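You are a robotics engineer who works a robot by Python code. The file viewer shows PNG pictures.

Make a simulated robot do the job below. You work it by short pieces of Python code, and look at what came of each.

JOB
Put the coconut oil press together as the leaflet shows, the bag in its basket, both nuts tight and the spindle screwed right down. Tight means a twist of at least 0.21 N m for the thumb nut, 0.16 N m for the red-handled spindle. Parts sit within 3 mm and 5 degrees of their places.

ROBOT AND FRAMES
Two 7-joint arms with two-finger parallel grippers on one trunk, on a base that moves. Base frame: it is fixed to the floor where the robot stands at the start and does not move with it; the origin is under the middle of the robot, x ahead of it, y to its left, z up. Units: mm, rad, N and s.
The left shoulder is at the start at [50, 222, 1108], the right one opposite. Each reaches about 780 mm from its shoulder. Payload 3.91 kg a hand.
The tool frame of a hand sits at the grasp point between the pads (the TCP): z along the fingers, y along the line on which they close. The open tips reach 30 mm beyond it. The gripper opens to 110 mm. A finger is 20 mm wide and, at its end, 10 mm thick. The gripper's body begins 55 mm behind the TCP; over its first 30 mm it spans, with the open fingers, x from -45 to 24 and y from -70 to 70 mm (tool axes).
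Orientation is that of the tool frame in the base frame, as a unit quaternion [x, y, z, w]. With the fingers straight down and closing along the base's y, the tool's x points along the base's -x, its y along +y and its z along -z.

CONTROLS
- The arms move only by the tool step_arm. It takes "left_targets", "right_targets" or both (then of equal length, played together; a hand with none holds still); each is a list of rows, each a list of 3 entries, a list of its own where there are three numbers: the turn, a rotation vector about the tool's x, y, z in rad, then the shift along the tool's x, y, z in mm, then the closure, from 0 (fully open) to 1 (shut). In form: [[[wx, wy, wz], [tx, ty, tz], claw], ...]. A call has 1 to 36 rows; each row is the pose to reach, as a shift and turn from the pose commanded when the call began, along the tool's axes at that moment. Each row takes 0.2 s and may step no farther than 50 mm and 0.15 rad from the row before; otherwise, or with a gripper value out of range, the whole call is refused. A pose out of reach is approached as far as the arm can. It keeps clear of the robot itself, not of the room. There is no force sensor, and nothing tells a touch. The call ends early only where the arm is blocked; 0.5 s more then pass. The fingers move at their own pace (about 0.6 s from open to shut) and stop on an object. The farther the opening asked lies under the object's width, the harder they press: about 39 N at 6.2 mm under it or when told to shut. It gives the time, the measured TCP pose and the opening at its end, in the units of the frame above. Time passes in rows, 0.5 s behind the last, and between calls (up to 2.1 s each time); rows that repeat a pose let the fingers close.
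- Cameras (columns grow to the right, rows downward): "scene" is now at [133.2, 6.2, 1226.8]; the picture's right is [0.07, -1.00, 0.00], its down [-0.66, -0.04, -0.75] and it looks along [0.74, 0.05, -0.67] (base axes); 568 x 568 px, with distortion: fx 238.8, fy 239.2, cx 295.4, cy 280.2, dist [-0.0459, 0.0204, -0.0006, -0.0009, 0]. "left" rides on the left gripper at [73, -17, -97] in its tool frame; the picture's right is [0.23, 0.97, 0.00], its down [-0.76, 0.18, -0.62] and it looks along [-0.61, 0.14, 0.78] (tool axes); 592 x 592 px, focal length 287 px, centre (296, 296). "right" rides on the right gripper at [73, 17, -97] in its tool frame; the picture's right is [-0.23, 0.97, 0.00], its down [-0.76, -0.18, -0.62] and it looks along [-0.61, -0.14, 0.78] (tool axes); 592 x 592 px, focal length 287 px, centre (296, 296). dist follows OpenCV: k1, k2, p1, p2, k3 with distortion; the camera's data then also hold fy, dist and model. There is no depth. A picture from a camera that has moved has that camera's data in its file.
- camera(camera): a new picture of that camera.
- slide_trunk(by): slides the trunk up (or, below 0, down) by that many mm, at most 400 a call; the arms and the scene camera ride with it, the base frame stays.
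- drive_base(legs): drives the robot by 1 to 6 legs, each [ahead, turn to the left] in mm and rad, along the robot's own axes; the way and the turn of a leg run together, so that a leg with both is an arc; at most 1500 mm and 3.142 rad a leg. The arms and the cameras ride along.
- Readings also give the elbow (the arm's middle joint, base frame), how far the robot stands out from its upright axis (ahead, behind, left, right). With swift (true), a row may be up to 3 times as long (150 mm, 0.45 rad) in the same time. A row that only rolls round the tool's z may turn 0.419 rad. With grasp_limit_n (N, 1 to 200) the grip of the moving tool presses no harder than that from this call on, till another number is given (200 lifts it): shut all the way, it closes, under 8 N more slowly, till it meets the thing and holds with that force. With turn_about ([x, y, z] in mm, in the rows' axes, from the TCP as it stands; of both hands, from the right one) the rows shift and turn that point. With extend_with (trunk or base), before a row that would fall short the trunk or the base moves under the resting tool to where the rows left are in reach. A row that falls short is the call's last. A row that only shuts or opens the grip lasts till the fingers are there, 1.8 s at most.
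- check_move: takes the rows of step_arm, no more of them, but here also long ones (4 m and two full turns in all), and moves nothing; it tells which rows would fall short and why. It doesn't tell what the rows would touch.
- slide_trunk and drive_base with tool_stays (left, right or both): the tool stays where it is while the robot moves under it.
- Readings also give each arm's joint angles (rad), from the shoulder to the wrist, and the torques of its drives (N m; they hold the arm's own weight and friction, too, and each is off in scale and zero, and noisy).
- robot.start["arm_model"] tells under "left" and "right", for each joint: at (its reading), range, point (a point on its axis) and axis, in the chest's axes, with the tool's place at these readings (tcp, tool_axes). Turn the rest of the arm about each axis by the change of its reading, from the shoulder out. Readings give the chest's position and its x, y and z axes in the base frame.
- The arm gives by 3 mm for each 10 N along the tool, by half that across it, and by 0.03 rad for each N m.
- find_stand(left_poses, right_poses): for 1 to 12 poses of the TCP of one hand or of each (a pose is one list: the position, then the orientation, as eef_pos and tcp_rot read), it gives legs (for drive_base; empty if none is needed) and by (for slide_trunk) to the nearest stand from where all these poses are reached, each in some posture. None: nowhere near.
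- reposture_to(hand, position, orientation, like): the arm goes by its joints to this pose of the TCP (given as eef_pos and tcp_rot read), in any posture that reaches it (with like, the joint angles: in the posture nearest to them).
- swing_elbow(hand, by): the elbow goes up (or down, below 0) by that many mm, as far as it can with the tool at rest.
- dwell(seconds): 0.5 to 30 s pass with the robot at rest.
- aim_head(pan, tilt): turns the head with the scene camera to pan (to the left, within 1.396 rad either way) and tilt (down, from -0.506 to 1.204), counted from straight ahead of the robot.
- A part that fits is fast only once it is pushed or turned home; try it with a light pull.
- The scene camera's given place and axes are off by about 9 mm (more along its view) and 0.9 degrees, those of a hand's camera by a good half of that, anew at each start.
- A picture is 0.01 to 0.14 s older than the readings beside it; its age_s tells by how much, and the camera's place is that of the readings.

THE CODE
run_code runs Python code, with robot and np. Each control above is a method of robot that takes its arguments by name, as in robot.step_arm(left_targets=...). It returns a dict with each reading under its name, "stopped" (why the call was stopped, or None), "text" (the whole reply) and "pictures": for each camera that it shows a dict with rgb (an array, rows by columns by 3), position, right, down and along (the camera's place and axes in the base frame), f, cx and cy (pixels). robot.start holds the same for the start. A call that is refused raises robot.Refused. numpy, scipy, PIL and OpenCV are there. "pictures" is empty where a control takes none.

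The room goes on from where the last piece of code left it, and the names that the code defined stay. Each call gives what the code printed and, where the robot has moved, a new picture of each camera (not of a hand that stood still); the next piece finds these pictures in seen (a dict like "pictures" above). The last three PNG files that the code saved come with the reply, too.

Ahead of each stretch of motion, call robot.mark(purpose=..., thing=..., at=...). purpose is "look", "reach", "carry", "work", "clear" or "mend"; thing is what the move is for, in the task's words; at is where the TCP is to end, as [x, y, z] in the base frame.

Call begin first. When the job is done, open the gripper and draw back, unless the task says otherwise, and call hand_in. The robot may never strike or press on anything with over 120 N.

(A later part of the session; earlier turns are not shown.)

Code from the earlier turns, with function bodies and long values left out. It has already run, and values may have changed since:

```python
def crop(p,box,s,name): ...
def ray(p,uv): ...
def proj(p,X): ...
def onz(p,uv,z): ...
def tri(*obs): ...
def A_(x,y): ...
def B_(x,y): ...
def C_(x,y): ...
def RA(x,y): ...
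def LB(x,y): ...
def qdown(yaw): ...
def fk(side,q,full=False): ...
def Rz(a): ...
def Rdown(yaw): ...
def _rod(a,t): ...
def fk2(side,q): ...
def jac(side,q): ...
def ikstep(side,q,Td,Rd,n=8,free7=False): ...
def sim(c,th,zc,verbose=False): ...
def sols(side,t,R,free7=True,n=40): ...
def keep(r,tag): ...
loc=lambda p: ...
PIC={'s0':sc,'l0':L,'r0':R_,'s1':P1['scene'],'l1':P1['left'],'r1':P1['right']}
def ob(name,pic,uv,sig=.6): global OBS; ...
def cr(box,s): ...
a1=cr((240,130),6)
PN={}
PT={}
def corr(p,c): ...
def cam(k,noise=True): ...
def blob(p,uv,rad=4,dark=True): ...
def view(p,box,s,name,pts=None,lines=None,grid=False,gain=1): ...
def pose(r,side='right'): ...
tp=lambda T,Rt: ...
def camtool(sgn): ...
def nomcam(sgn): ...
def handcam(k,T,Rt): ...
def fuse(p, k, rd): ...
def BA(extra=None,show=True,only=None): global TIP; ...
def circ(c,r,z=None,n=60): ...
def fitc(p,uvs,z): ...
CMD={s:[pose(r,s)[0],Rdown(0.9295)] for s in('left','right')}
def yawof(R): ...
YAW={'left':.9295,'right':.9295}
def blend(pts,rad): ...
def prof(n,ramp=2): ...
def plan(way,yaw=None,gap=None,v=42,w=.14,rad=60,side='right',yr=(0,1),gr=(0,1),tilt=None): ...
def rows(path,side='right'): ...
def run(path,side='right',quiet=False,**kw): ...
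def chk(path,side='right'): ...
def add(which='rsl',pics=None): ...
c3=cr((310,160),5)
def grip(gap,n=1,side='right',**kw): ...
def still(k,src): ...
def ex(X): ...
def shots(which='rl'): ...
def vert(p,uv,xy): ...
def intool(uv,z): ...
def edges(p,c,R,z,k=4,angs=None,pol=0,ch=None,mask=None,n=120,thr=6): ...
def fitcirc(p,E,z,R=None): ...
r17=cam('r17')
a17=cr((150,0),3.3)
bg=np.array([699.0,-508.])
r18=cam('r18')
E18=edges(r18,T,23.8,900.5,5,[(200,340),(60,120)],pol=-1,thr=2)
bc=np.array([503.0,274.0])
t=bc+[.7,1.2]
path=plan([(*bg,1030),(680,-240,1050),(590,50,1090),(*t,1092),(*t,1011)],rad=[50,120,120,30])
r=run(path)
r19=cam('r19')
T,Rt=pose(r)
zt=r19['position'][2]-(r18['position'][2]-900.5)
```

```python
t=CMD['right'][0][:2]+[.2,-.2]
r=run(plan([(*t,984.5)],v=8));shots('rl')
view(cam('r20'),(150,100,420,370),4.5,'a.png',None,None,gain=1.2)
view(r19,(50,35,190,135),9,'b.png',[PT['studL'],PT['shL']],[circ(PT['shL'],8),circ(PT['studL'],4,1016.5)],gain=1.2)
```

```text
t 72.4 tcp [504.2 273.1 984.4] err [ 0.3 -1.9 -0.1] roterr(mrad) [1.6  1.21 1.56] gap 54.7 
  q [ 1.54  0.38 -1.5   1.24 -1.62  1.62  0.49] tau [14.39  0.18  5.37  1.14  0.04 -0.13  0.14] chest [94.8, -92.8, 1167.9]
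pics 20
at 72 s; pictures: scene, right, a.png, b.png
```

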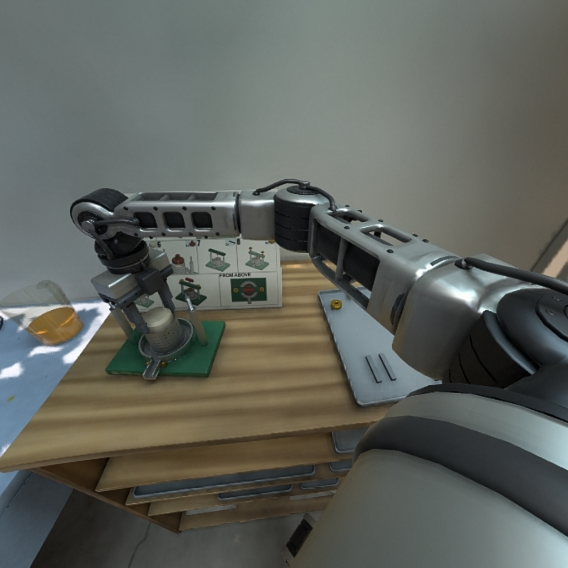

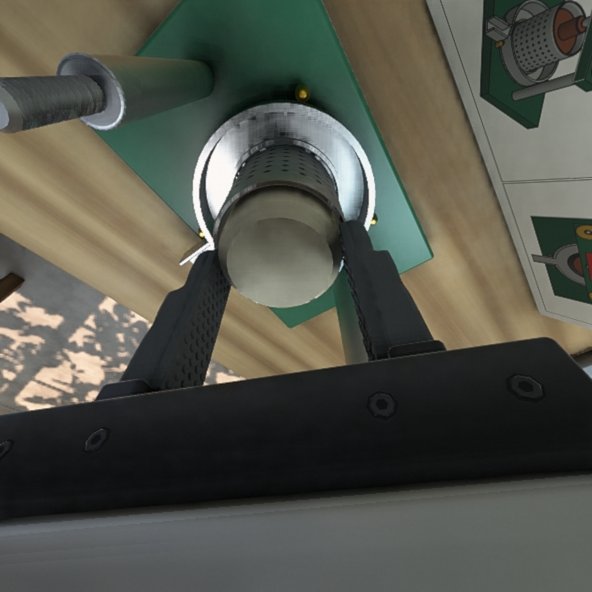

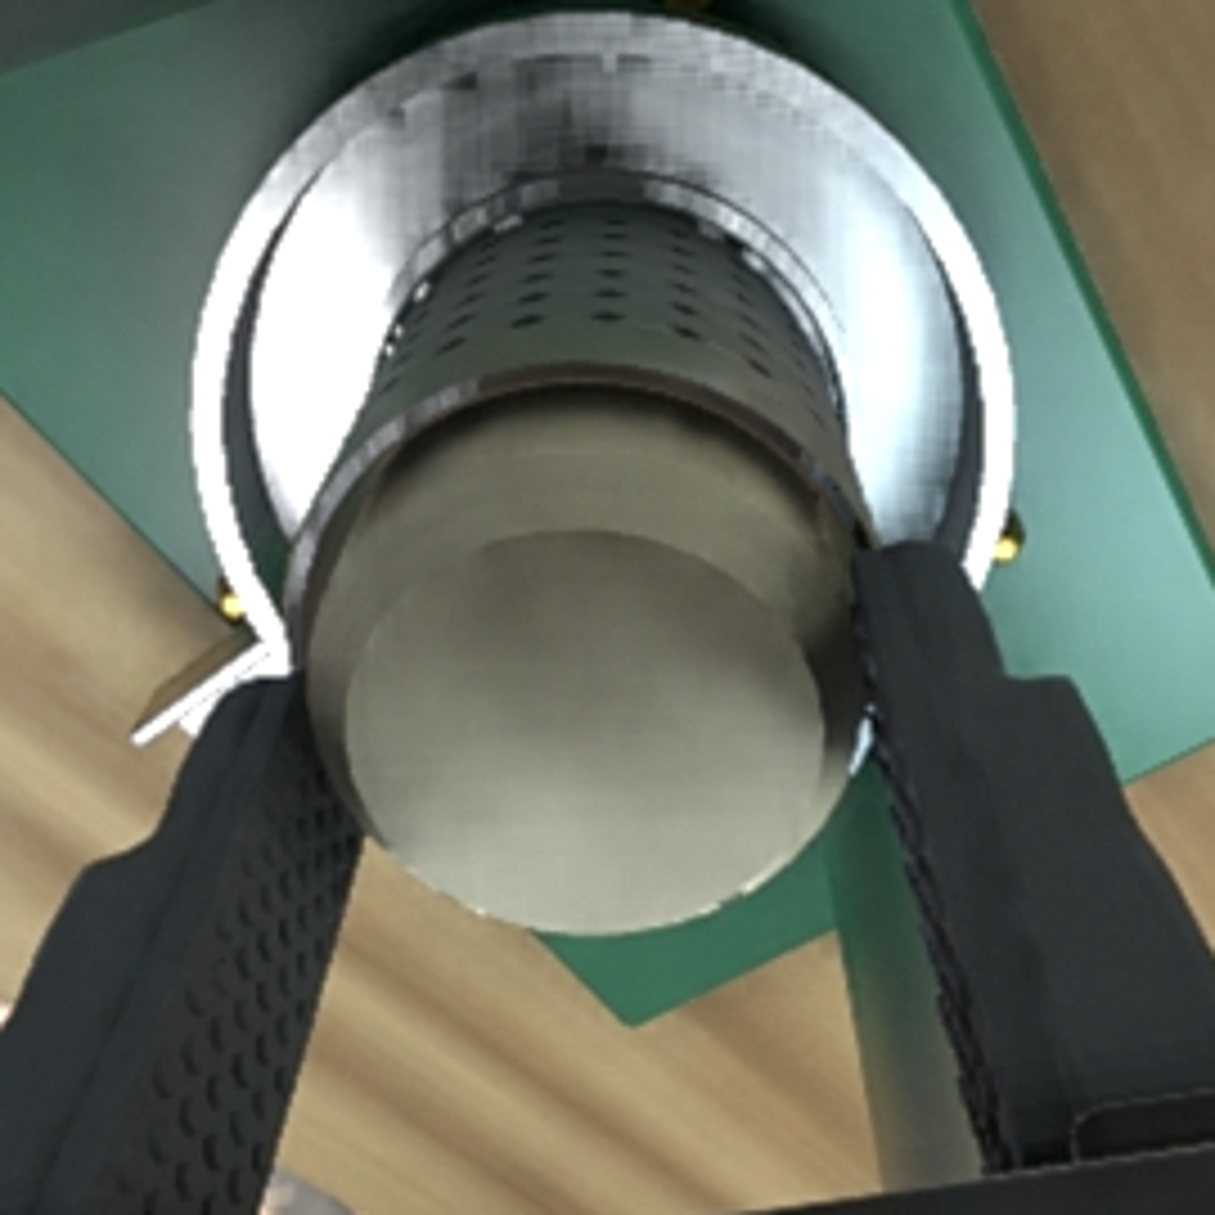

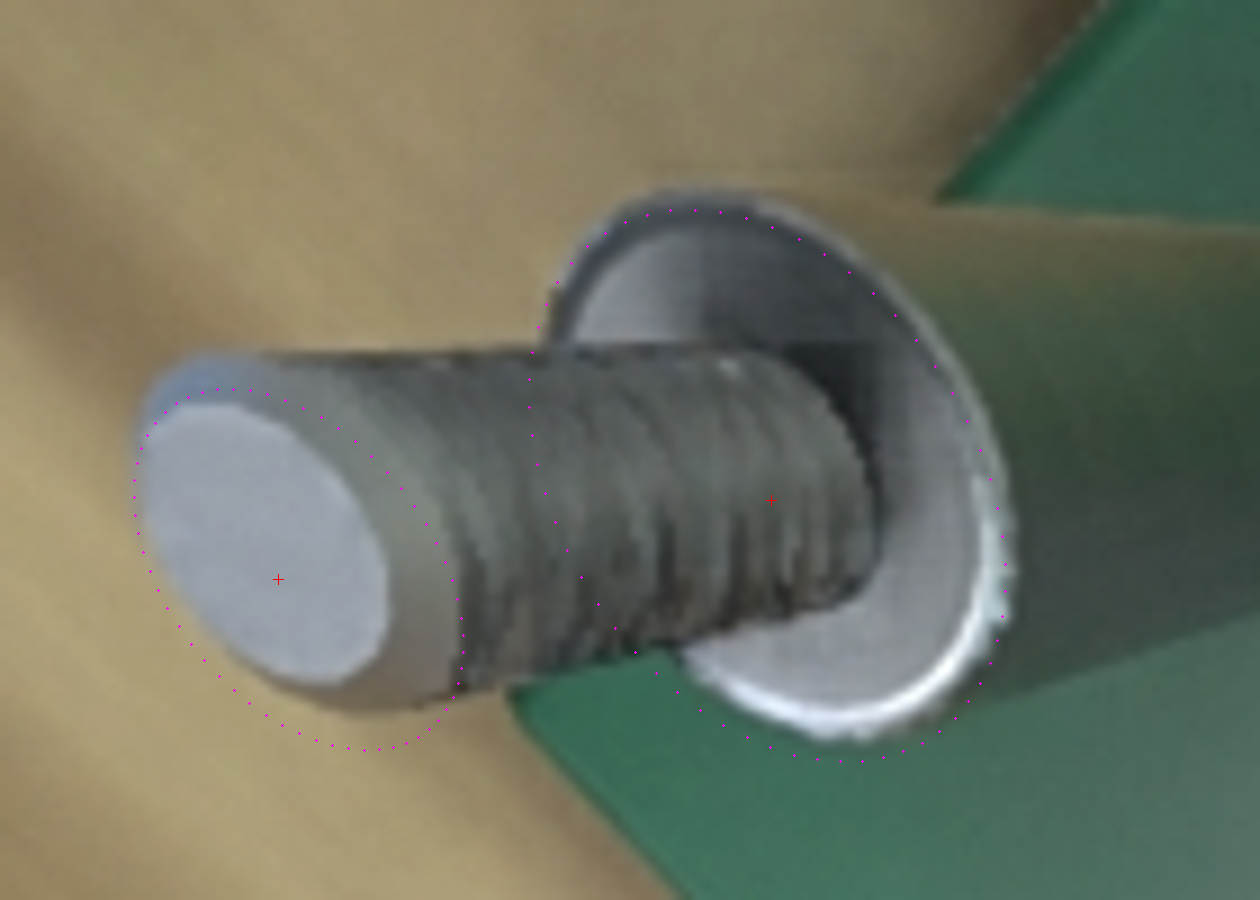

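```python
r=grip(62,grasp_limit_n=200);shots('rl')
r21=cam('r21')
view(r21,(150,100,420,370),4.5,'a.png',None,[circ(bc,23.7,925.5)],gain=1.4)
for z in(900,902,904):
    print(z,onz(cam('r13'),cr((340,0),4.5)(380,287),z),onz(cam('r14'),cr((350,0),4)(487,240),z),onz(cam('r18'),(101,55),z),onz(cam('r17'),(143,55),z),onz(cam('l1'),a1(472,799),z))
```

```text
t 73.0 tcp [504.3 273.1 984.4] err [ 0.4 -1.9 -0.1] roterr(mrad) [ 2.8  -0.39  1.56] gap 61.9 
  q [ 1.54  0.38 -1.5   1.24 -1.62  1.62  0.49] tau [14.45 -0.44  5.15  0.58  0.13 -0.08  0.16] chest [94.7, -92.9, 1167.9]
pics 21
900 [ 693.82 -422.62  900.  ] [ 694.95 -422.66  900.  ] [ 690.07 -420.23  900.  ] [ 691.68 -420.9   900.  ] [ 693.41 -423.17  900.  ]
902 [ 693.2 -422.3  902. ] [ 694.1  -422.23  902.  ] [ 690.96 -420.76  902.  ] [ 692.37 -421.32  902.  ] [ 692.23 -422.7   902.  ]
904 [ 692.58 -421.97  904.  ] [ 693.25 -421.81  904.  ] [ 691.84 -421.3   904.  ] [ 693.06 -421.75  904.  ] [ 691.06 -422.24  904.  ]
at 73 s; pictures: scene, right, a.png
```

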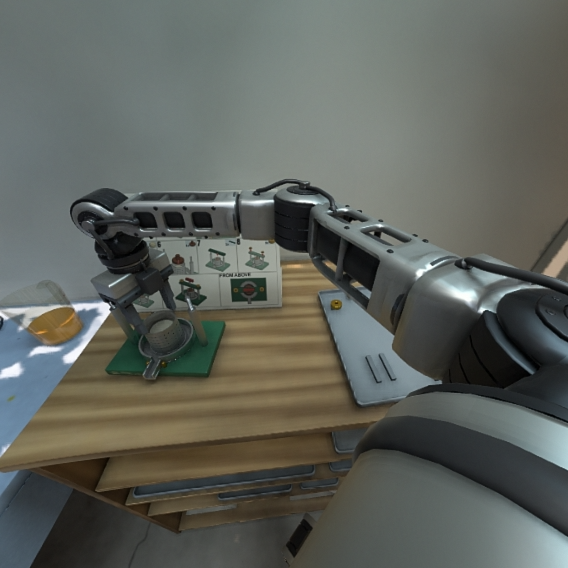

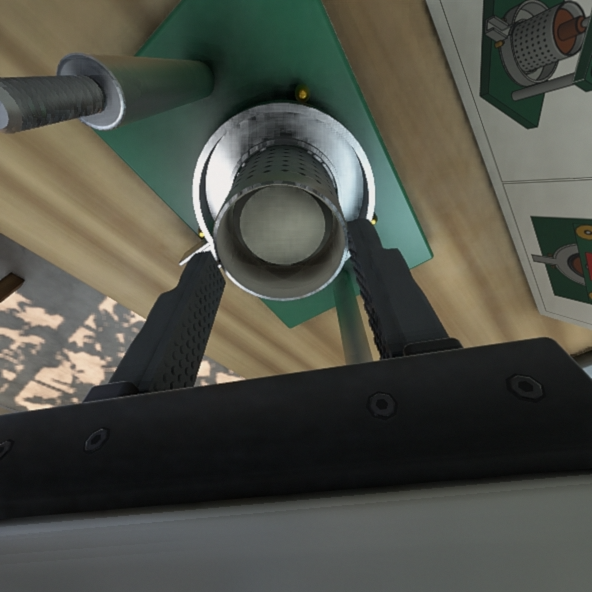

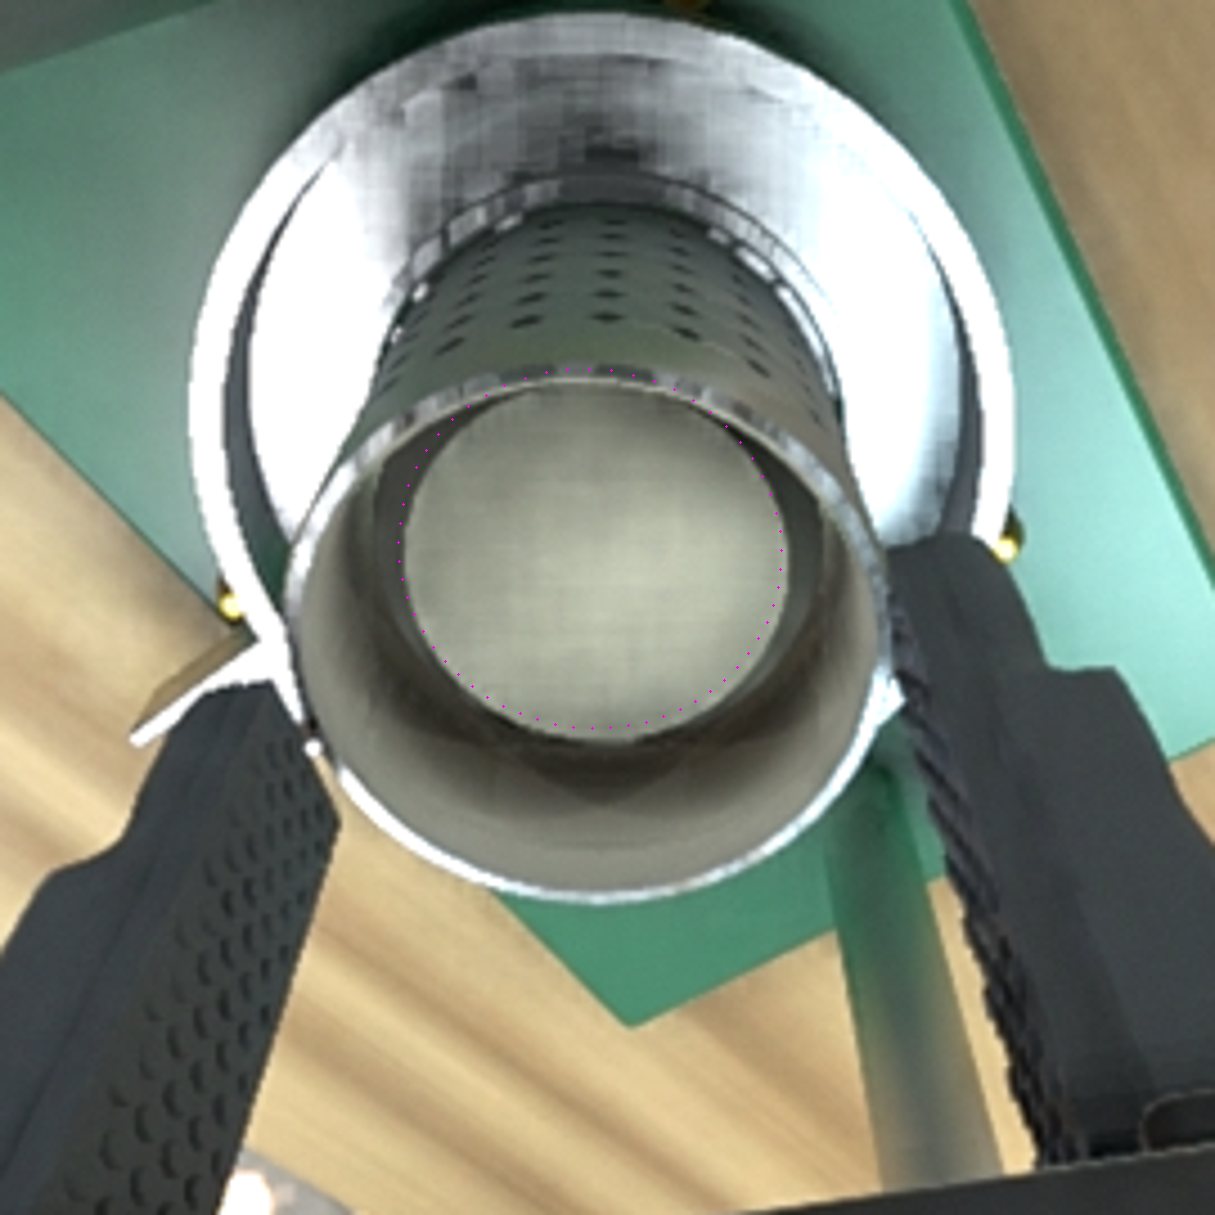

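```python
pp=np.array([692.4,-421.9])
robot.mark(purpose='reach',thing='plunger',at=[*pp,916])
path=plan([(*t,1068),(600,40,1050),(680,-240,1030),(*pp,1000),(*pp,918)],gap=38,rad=[35,120,120,45],gr=(.2,.8));chk(path)
r=run(path);shots('r')
r22=cam('r22');T,Rt=pose(r)
view(r22,(170,150,400,370),5,'a.png',[(*pp,903.7)],[circ(pp,10,903.7),circ(pp,29.5,876)],gain=1.3)
```

```text
23 every row is in reach
t 78.1 tcp [ 692.5 -422.1  918. ] err [ 0.1 -0.2  0. ] roterr(mrad) [ 2.8  -0.39  0.35] gap 37.6 
  q [ 1.71  2.21 -1.79  1.48 -1.64  1.46 -1.08] tau [-3.31 -1.83  5.66  0.79  0.08 -0.04  0.18] chest [94.6, -92.9, 1168.2]
pics 22
at 78 s; pictures: scene, right, a.png
```

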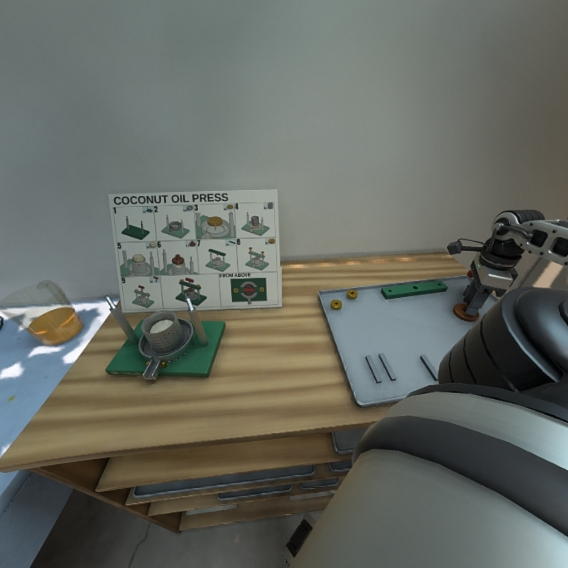

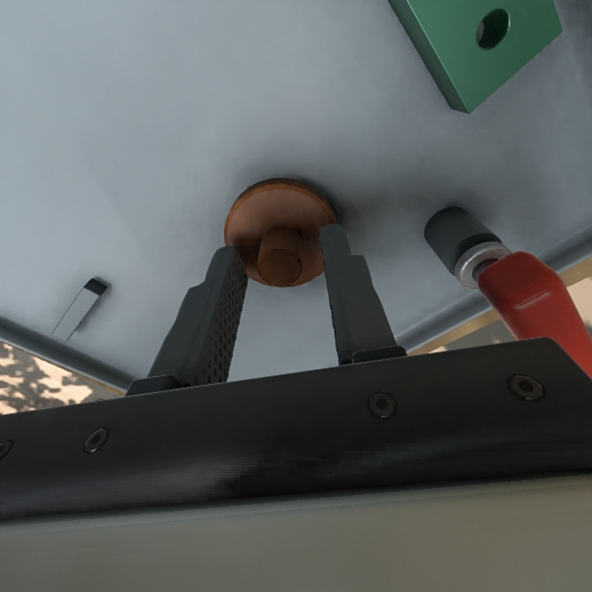

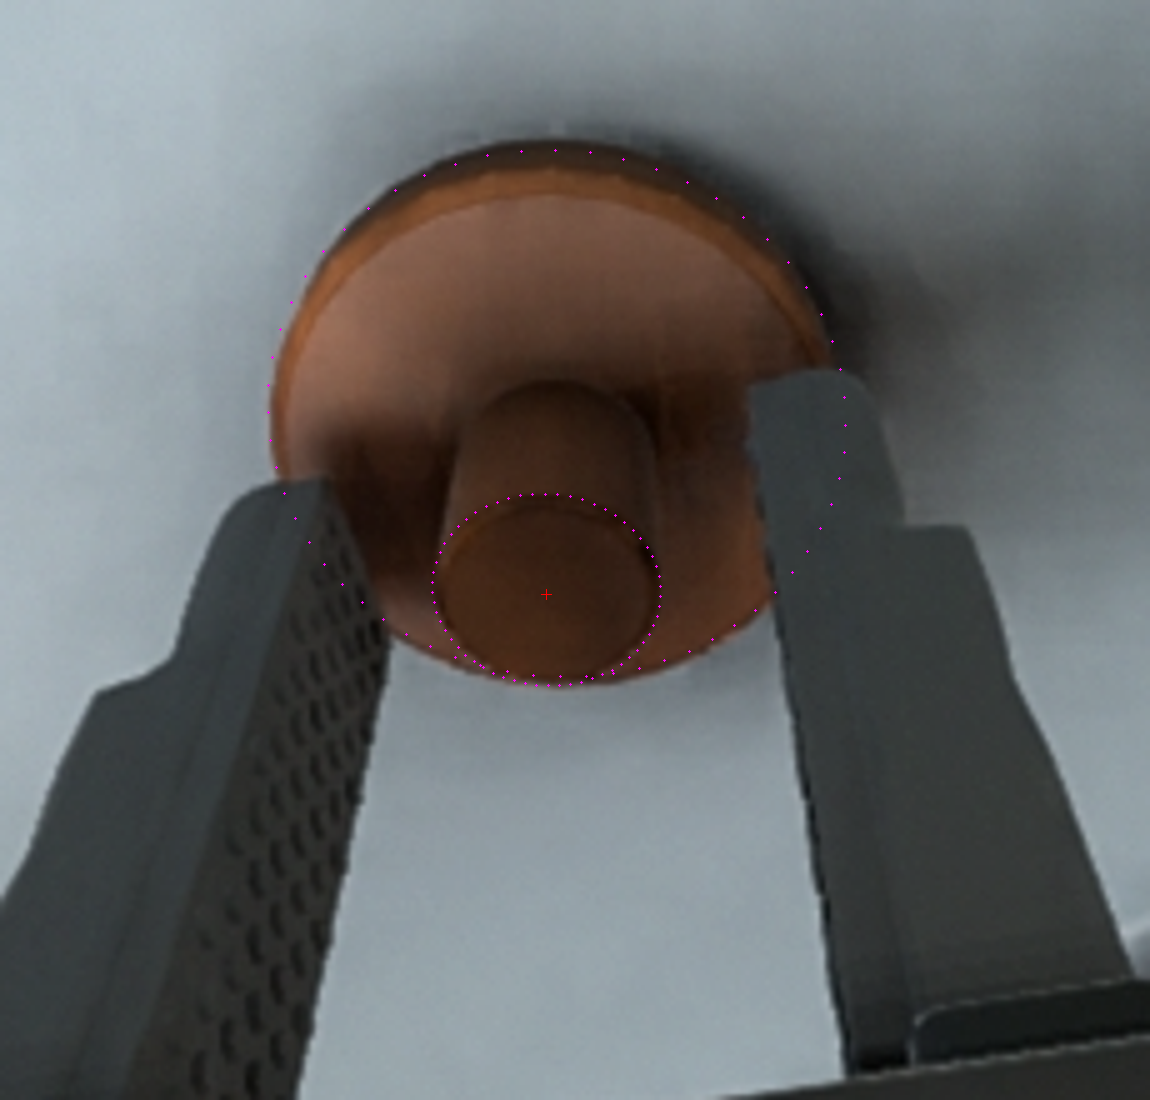

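```python
r=grip(0);shots('r');r23=cam('r23');T23=pose(r)[0]
RED=(1,-.3,-.7)
E23=edges(r23,pp,29.2,875,4,[(60,120),(165,200)],pol=-1,ch=RED,thr=3)
for z in(874,875,876):print(z,fitcirc(r23,E23,z))
t=np.array([503.3,274.3])
robot.mark(purpose='carry',thing='plunger onto the bag in the basket',at=[*t,976])
path=plan([(*pp,1030),(680,-220,1050),(590,50,1090),(*t,1092),(*t,1009)],rad=[50,120,120,30]);chk(path)
r=run(path);shots('rl')
r24=cam('r24');T,Rt=pose(r)
zt=r24['position'][2]-(r23['position'][2]-875)
print('plunger',zt,fitcirc(r24,edges(r24,T,29.2,zt,4,[(60,120),(165,340)],pol=-1,ch=RED,thr=3),zt),fitcirc(r24,E23,zt))
view(r24,(150,100,420,370),4.5,'a.png',None,[circ(bc,33,950.5),circ(bc,30.8,950.5),circ(T,29.2,zt)],gain=1.2)
view(still('l24','l2'),(40,70,200,230),7,'b.png',None,[circ(bc,29.2,zt)],gain=1.3)
```

```text
t 78.6 tcp [ 692.5 -422.1  918.1] err [ 0.1 -0.2  0.1] roterr(mrad) [ 2.8  -0.39  0.35] gap 18.4 
  q [ 1.71  2.21 -1.79  1.48 -1.64  1.46 -1.08] tau [-3.33 -2.33  5.6   0.72  0.13 -0.04  0.18] chest [94.7, -92.9, 1168.3]
pics 23
874 (array([ 691.31, -424.26]), np.float64(29.6), 0.05, 27)
875 (array([ 691.6 , -423.82]), np.float64(29.38), 0.05, 27)
876 (array([ 691.9 , -423.38]), np.float64(29.16), 0.05, 27)
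24 every row is in reach
t 83.8 tcp [ 502.7  274.9 1010.1] err [-0.6  0.6  1.1] roterr(mrad) [ 2.8  -0.39  0.35] gap 18.4 
  q [ 1.61  0.37 -1.52  1.23 -1.56  1.64  0.5 ] tau [13.99 -0.6   5.15  0.37 -0.02 -0.15  0.18] chest [95.6, -91.2, 1165.8]
pics 24
plunger 967.2423180129681 (array([503.29, 273.46]), np.float64(30.51), 0.48, 72) (array([501.39, 273.13]), np.float64(29.37), 0.05, 27)
at 84 s; pictures: scene, right, a.png, b.png
```

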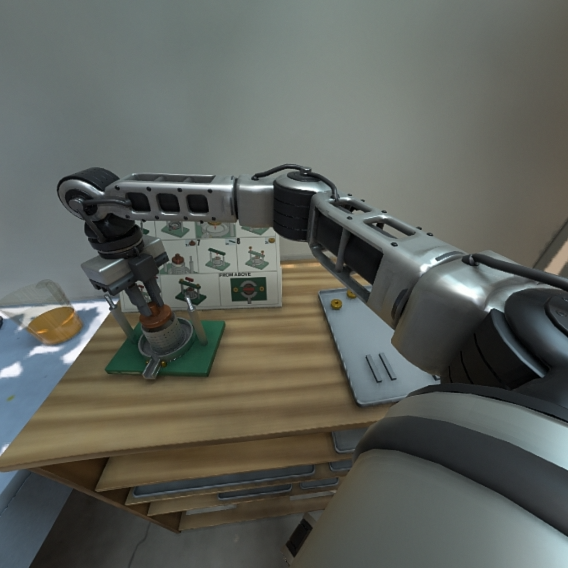

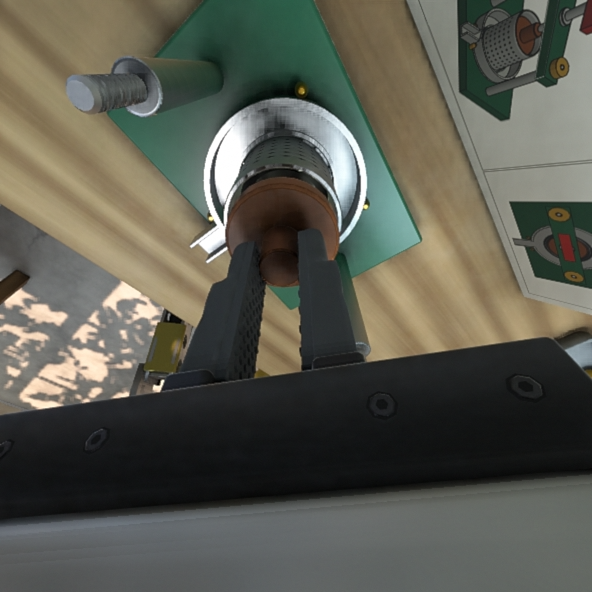

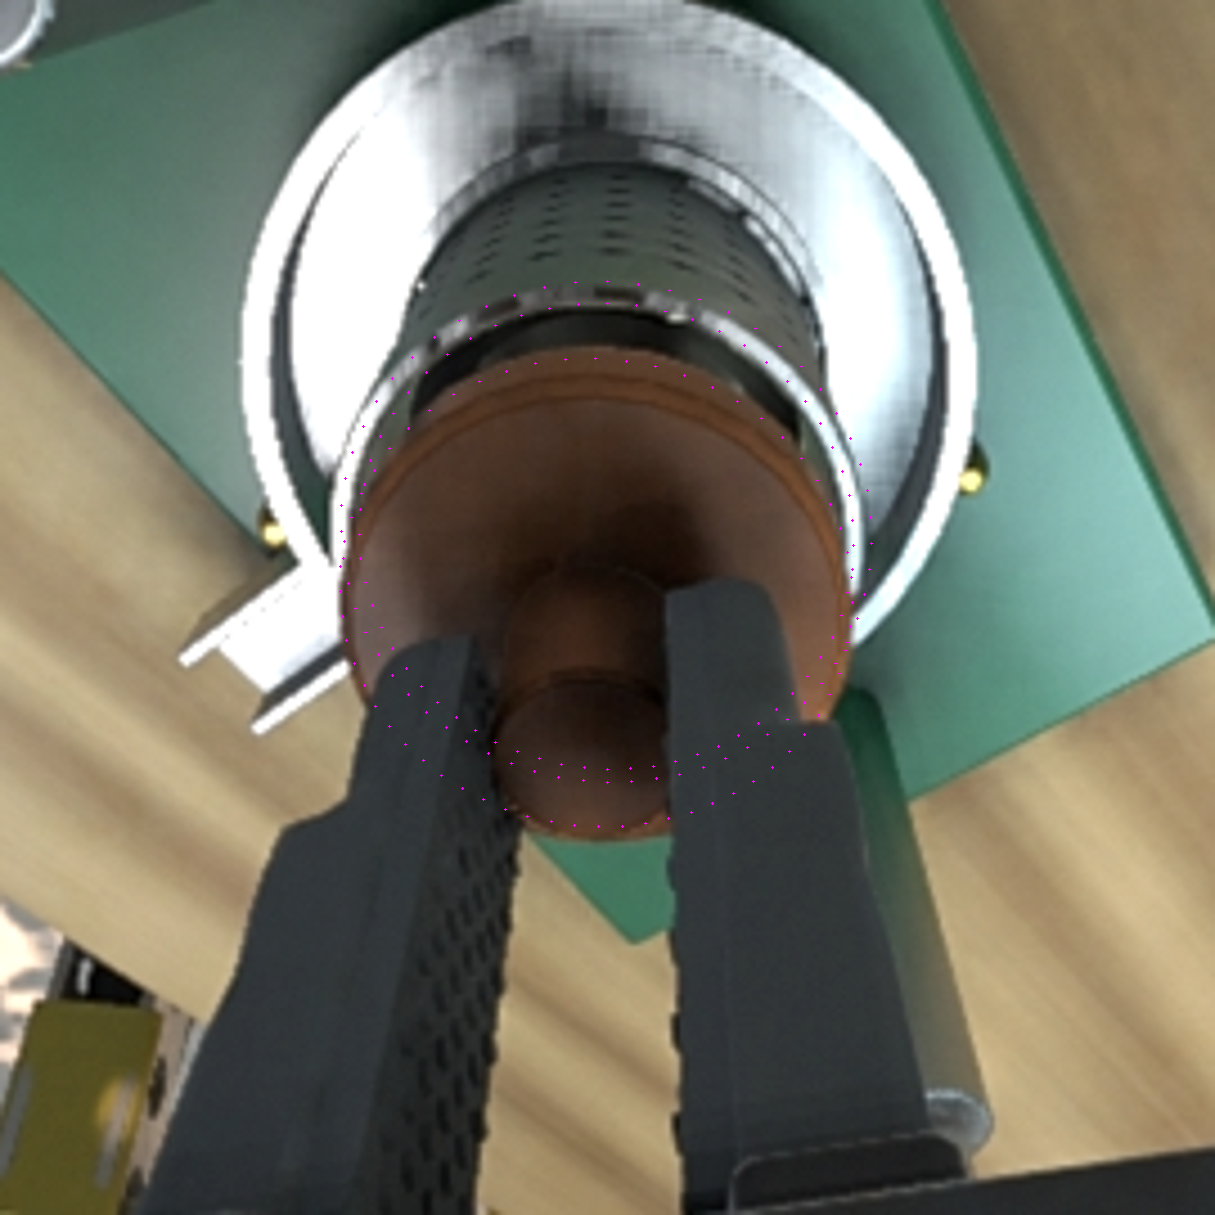

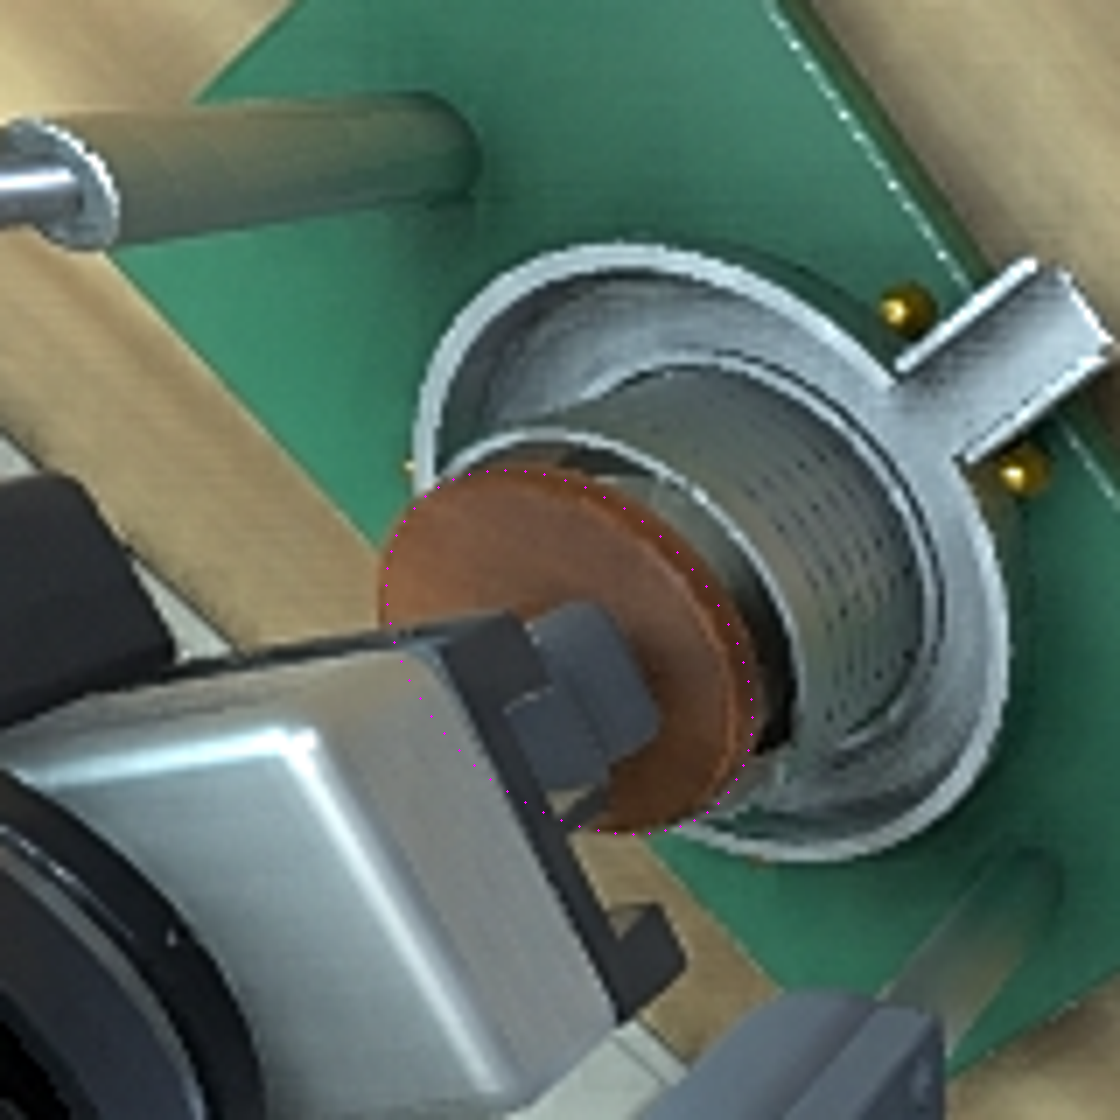

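```python
t=CMD['right'][0][:2]+[-.8,.5]
r=run(plan([(*t,1002),(*t,975)],v=7,rad=3));shots('rl')
view(cam('r25'),(150,100,420,370),4.5,'a.png',None,None,gain=1.4)
```

```text
t 85.5 tcp [502.2 275.6 981.2] err [-0.3  0.8  6.2] roterr(mrad) [ 5.6  -0.78 -1.25] gap 18.4 
  q [ 1.58  0.37 -1.57  1.23 -1.57  1.58  0.5 ] tau [ 8.59 -0.98  3.1  -0.04  0.07 -0.31  0.11] chest [95.5, -93.0, 1164.5]
pics 25
at 86 s; pictures: scene, right, a.png
```

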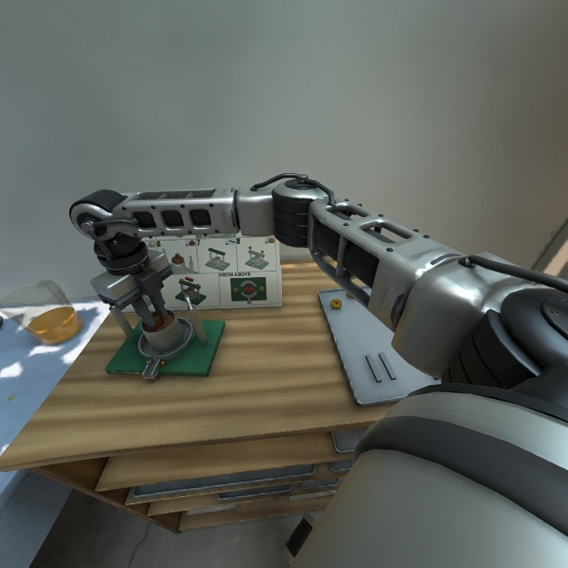

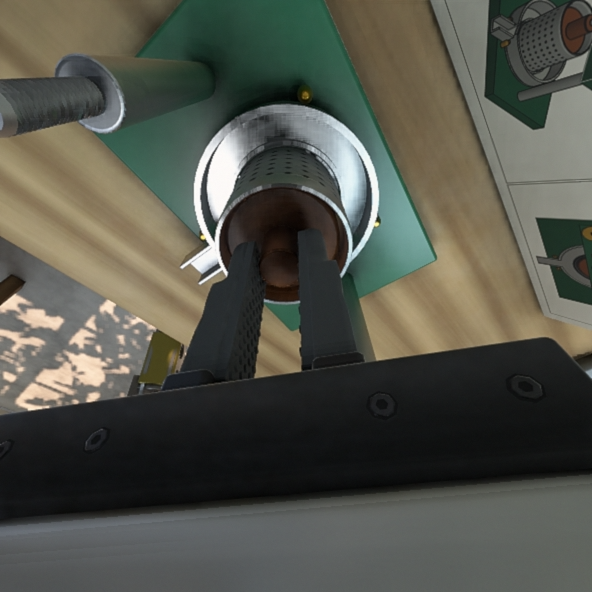

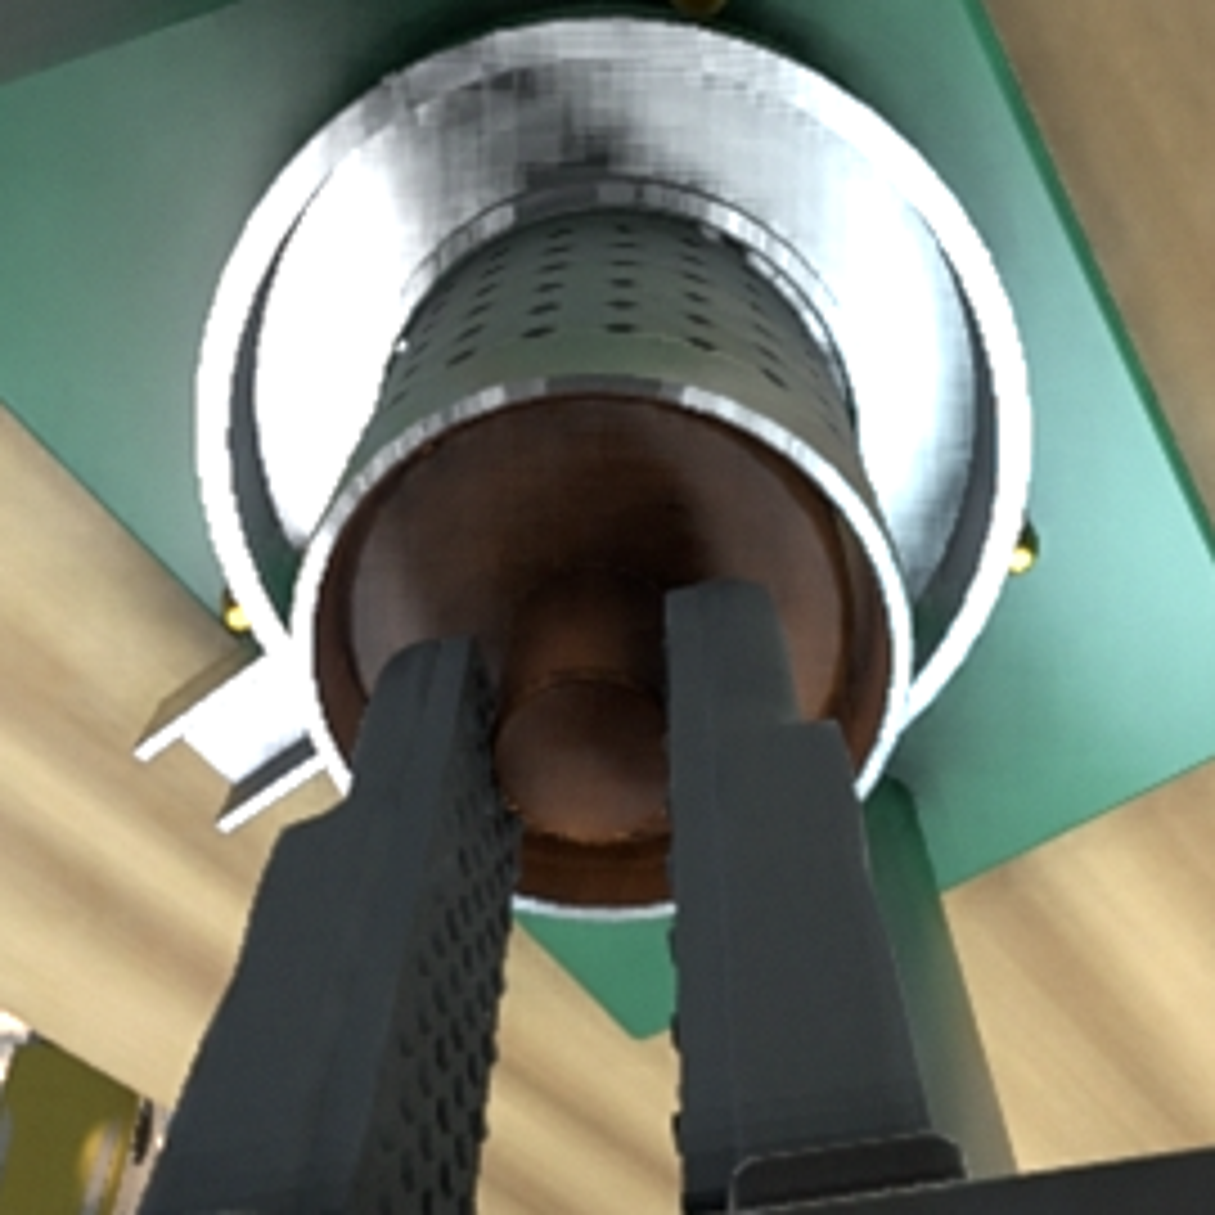

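```python
a19=cr((50,35),9)
def pinobs(k,cfun=None):
    for n in('pinBL','pinBR','pinFL'):
        u=proj(cam(k),PT[n])[0];b=blob(dict(rgb=(PIC[k]['rgb']@np.array([1,.6,-1.2]))[:,:,None]),u,3,False);b=blob(dict(rgb=(PIC[k]['rgb']@np.array([1,.6,-1.2]))[:,:,None]),b,2,False)
        print(k,n,u,b)
        if n=='pinBL':ob(n,k,b,.6)
a20=cr((150,100),4.5)
ob('studL','r19',a19(263,543),.6);ob('shL','r19',a19(778,474),1.2);ob('cFR','r19',a20(637,946),.7);ob('cFR','r21',a20(632,1026),.7);ob('cFR','r25',a20(640,1038),.7)
for k in('r19','r21','r25'):pinobs(k)
ob('pinBR','r19',a20(973,484),.6);ob('pinFL','r19',a20(274,533),.6);ob('pinBR','r21',a20(1007,547),.6);ob('pinFL','r21',a20(232,604),.6);ob('pinBR','r25',a20(1022,559),.6);ob('pinFL','r25',a20(236,615),.6)
BA(ex,only=['studL','shL','studR','pinBL','pinBR','pinFL','cpin'])
for k in('r19','r21','r25'):print(k,PN[k],cam(k)['position'])
r21=cam('r21');E=edges(r21,bc+[.3,-1.3],23.7,926,4,[(320,220)],pol=-1)
for z in(924,926,928,930,932):print(z,fitcirc(r21,E,z))
E=edges(r21,bc,33,950.5,4,[(50,120),(170,230),(310,350)],pol=-1)
for z in(949,950.5,952):print('basket',z,fitcirc(r21,E,z))
view(still('l21','l2'),(40,70,200,230),7,'b.png',None,[circ(bc,23.7,926)],gain=1.3)
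view(still('l25','l2'),(40,70,200,230),7,'c.png',None,[circ(bc,33,950.5)],gain=1.3)
```

```text
r19 pinBL [301.5   90.54] [301.93  91.9 ]
r19 pinBR [365.6  206.65] [365.8  207.16]
r19 pinFL [211.56 218.19] [210.5  218.59]
r21 pinBL [299.98  93.83] [303.52  94.65]
r21 pinBR [370.89 220.82] [373.   221.54]
r21 pinFL [201.63 233.21] [201.02 234.26]
r25 pinBL [304.81  96.1 ] [306.11  94.72]
r25 pinBR [375.58 223.6 ] [376.29 223.87]
r25 pinFL [204.71 236.4 ] [202.31 236.93]
s [-2.41 -4.82 -9.87] [ 0.11 -0.08  0.44]
l [-1.89 -0.97  7.45] [0.11 0.42 0.55]
r [5.82 0.28 7.79] [-0.23  0.57 -0.12]
tip [ 9.39 56.36 27.44] cost 78.67222801443276 [[0.2, 0.0], [-0.8, 0.2], [0.1, -0.3], [0.3, 0.3], [-0.0, 0.7], [0.1, 0.3], [-0.4, -0.8], [0.1, -0.5]]
cpin [502.95 274.43 894.35] {'r15': 0.4, 'l2': 0.3, 'r12': 0.4}
pinBL [540.34 319.84 894.33] {'s0': 0.3, 'l0': 0.8, 'r2': 0.2, 's2': 0.1, 'l2': 0.1, 'r6': 0.3, 'r7': 0.3, 'r10': 0.2, 'r11': 0.1, 'r15': 0.3, 'r12': 0.7, 'r19': 1.1, 'r21': 0.9, 'r25': 0.6}
pinBR [549.27 235.69 894.36] {'s0': 0.2, 'l2': 0.2, 'r19': 0.1, 'r21': 0.6, 'r25': 0.4}
pinFL [443.11 283.3  894.27] {'s0': 0.5, 'l0': 1.0, 'r2': 0.4, 's2': 0.5, 'l2': 0.4, 'r19': 0.4, 'r21': 0.8, 'r25': 1.0}
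shL [494.51 351.22 987.06] {'s0': 0.5, 'l0': 0.1, 'r2': 0.6, 's2': 0.6, 'r19': 0.8}
studL [ 494.49  351.12 1017.79] {'s0': 0.4, 'l0': 0.3, 'r2': 0.4, 's2': 0.1, 'r19': 0.2}
studR [ 510.79  195.72 1017.78] {'s0': 0.3, 'l0': 0.7, 'l2': 0.5, 'r2': 0.2, 's2': 0.8}
r19 [ 0.03  0.06 -0.12  0.    0.   -0.  ] [ 541.66  331.38 1100.46]
r21 [-1.06 -0.28  0.15  0.   -0.   -0.  ] [ 541.8   331.68 1075.07]
r25 [-0.07 -0.03  0.92 -0.    0.   -0.  ] [ 540.46  332.04 1071.91]
924 (array([501.54, 272.34]), np.float64(24.07), 0.05, 89)
926 (array([502.08, 273.12]), np.float64(23.75), 0.05, 89)
928 (array([502.61, 273.91]), np.float64(23.43), 0.05, 89)
930 (array([503.14, 274.7 ]), np.float64(23.11), 0.04, 89)
932 (array([503.67, 275.48]), np.float64(22.79), 0.04, 89)
basket 949 (array([501.94, 272.79]), np.float64(33.18), 0.07, 57)
basket 950.5 (array([502.41, 273.49]), np.float64(32.78), 0.07, 57)
basket 952 (array([502.89, 274.19]), np.float64(32.39), 0.07, 57)
at 86 s; pictures: b.png, c.png
```

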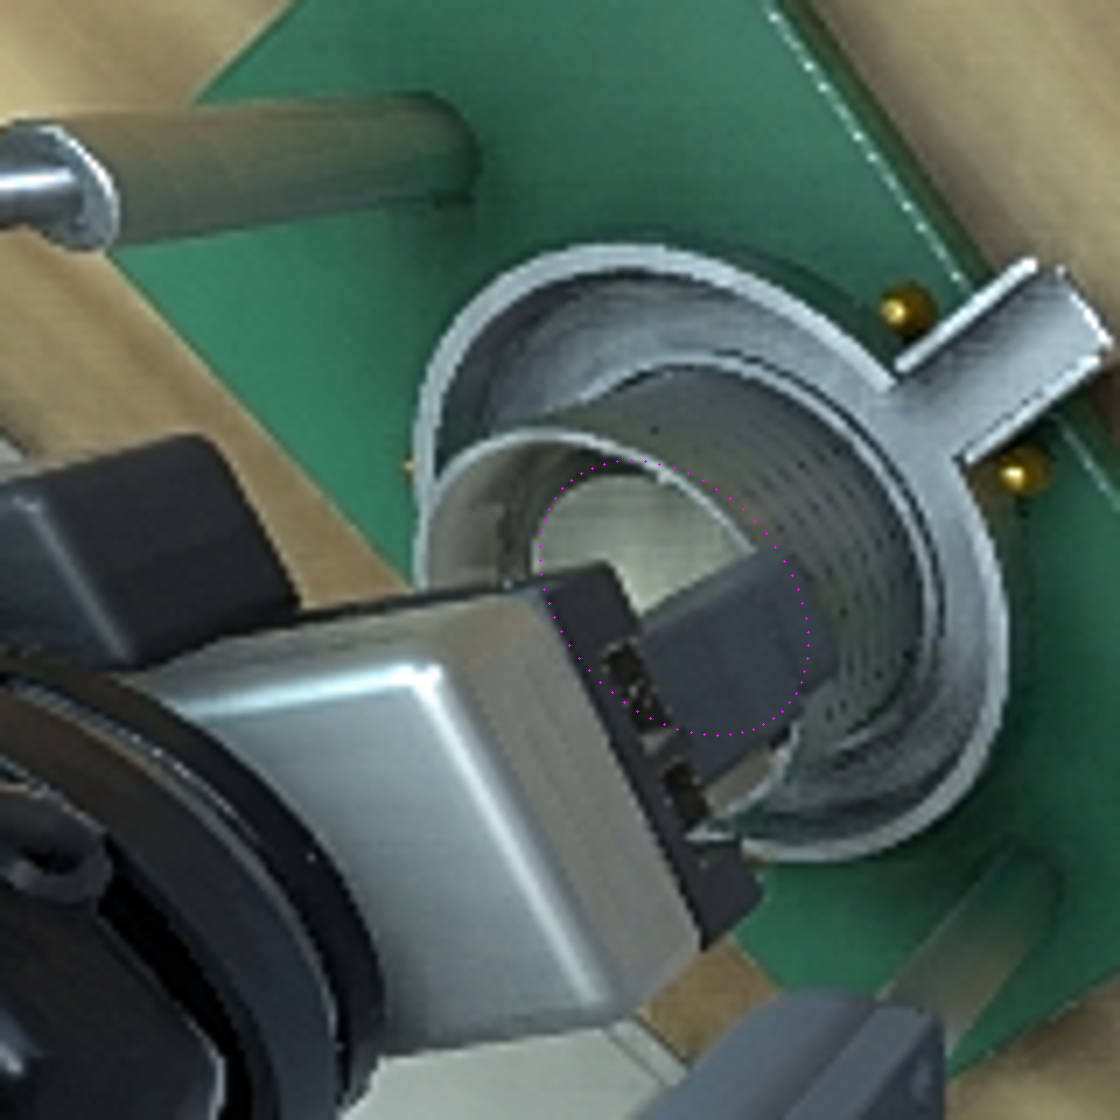

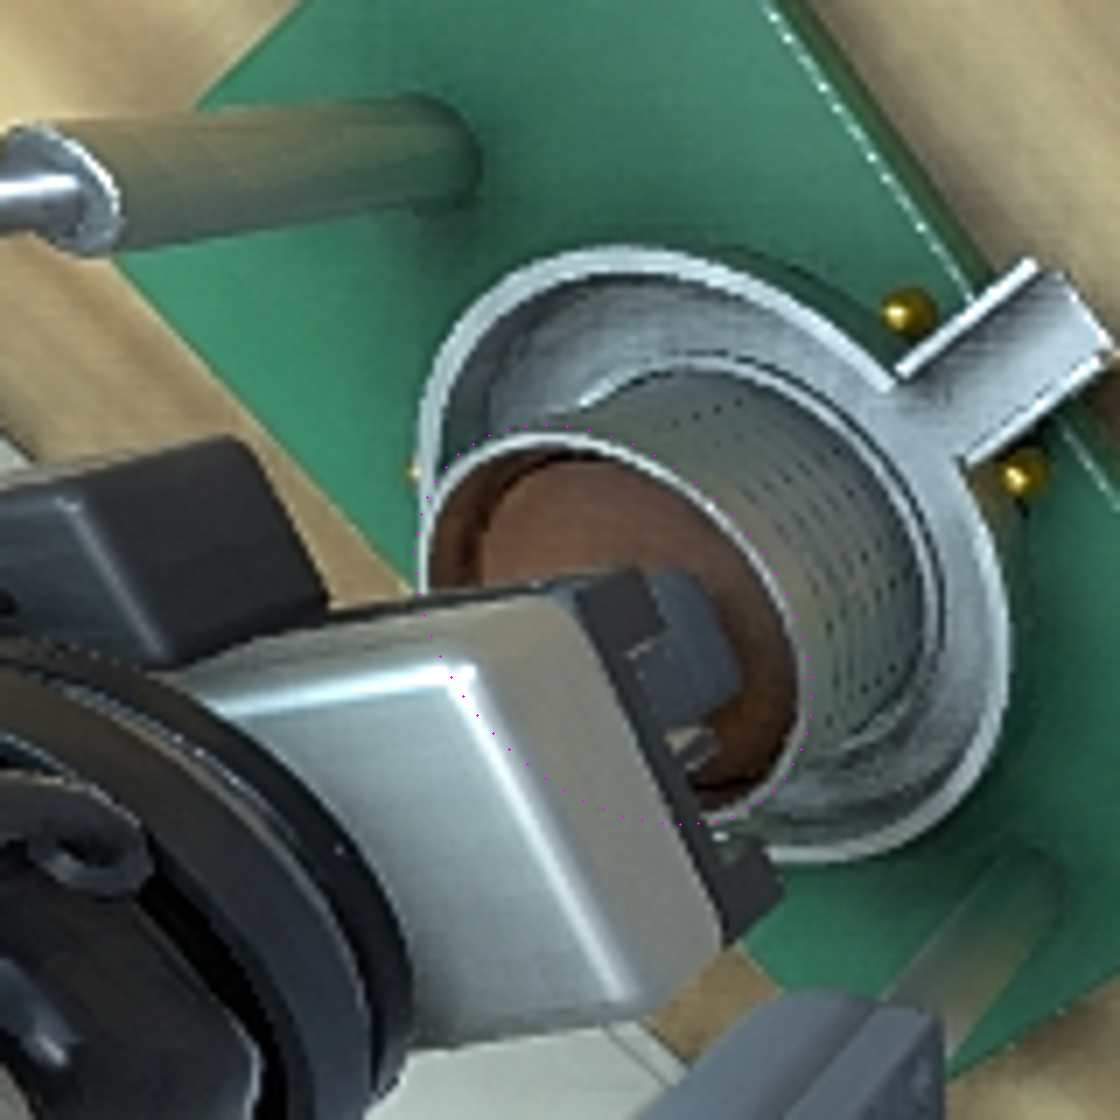

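```python
r4=cam('r4');r3=cam('r3')
bc3=PT['bhC'];db=PT['bhL']-PT['bhR'];ba=np.arctan2(db[1],db[0]);nb=np.array([np.sin(ba),-np.cos(ba),0]);print(PT['bhL'],PT['bhC'],PT['bhR'],ba)
print('edges',(PT['beamRF']-bc3)@nb,(PT['beamRB']-bc3)@nb)
for uv in[(510,100),(521,100),(530,100),(542,100)]:print(uv,[(round((onz(r4,uv,z)-bc3)@nb,1)) for z in(869,879)])
view(r4,(440,0,592,220),5,'a.png',[bc3+nb*d+[0,0,z-883.9] for d,z in[(16,884),(30,869),(30,879),(35,879)]],gain=1.2)
robot.mark(purpose='clear',thing='plunger',at=[*t,1020])
T,R=CMD['right'];r=run([(T+[0,0,4],R,1-27/110,YAW['right'])]*3)
bm=PT['bhC'][:2]
robot.mark(purpose='reach',thing='green beam',at=[*bm,903])
path=plan([(*t,1068),(600,40,1050),(*bm,1010),(*bm,945)],gap=42,yaw=ba-np.pi,rad=[35,120,60],gr=(.2,.8),yr=(.2,.85));chk(path)
r=run(path);shots('rl')
view(cam('r26'),(120,0,460,380),3,'b.png',[PT[k] for k in('bhL','bhC','bhR')],gain=1.2)
view(still('l26','l2'),(10,60,220,240),6,'c.png',[(503,274,966)],[circ((503,274),10,966)],gain=1.3)
```

```text
[ 746.19 -237.57  883.43] [ 769.35 -312.19  883.45] [ 792.31 -386.85  883.45] 1.8703956534307828
edges -15.807005361387766 15.654531493673362
(510, 100) [np.float64(26.5), np.float64(22.1)]
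(521, 100) [np.float64(29.7), np.float64(25.0)]
(530, 100) [np.float64(32.3), np.float64(27.4)]
(542, 100) [np.float64(35.8), np.float64(30.7)]
t 86.2 tcp [499.8 275.  978.5] err [-2.7  0.2 -0.5] roterr(mrad) [-4.4  -0.81  0.35] gap 27.5 
  q [ 1.58  0.37 -1.57  1.23 -1.57  1.58  0.5 ] tau [14.78  0.2   5.26  0.57  0.09 -0.15  0.17] chest [96.0, -92.5, 1164.2]
21 every row is in reach
t 90.8 tcp [ 769.1 -312.1  944.3] err [-0.25  0.09 -0.7 ] roterr(mrad) [-1.61  1.19 -1.4 ] gap 41.1 
  q [ 1.56  1.85 -1.68  1.34 -1.54  1.46 -1.45] tau [ 1.16 -0.14  5.09  0.7   0.09 -0.08  0.2 ] chest [94.7, -92.3, 1165.6]
pics 26
at 91 s; pictures: scene, right, a.png, b.png, c.png
```

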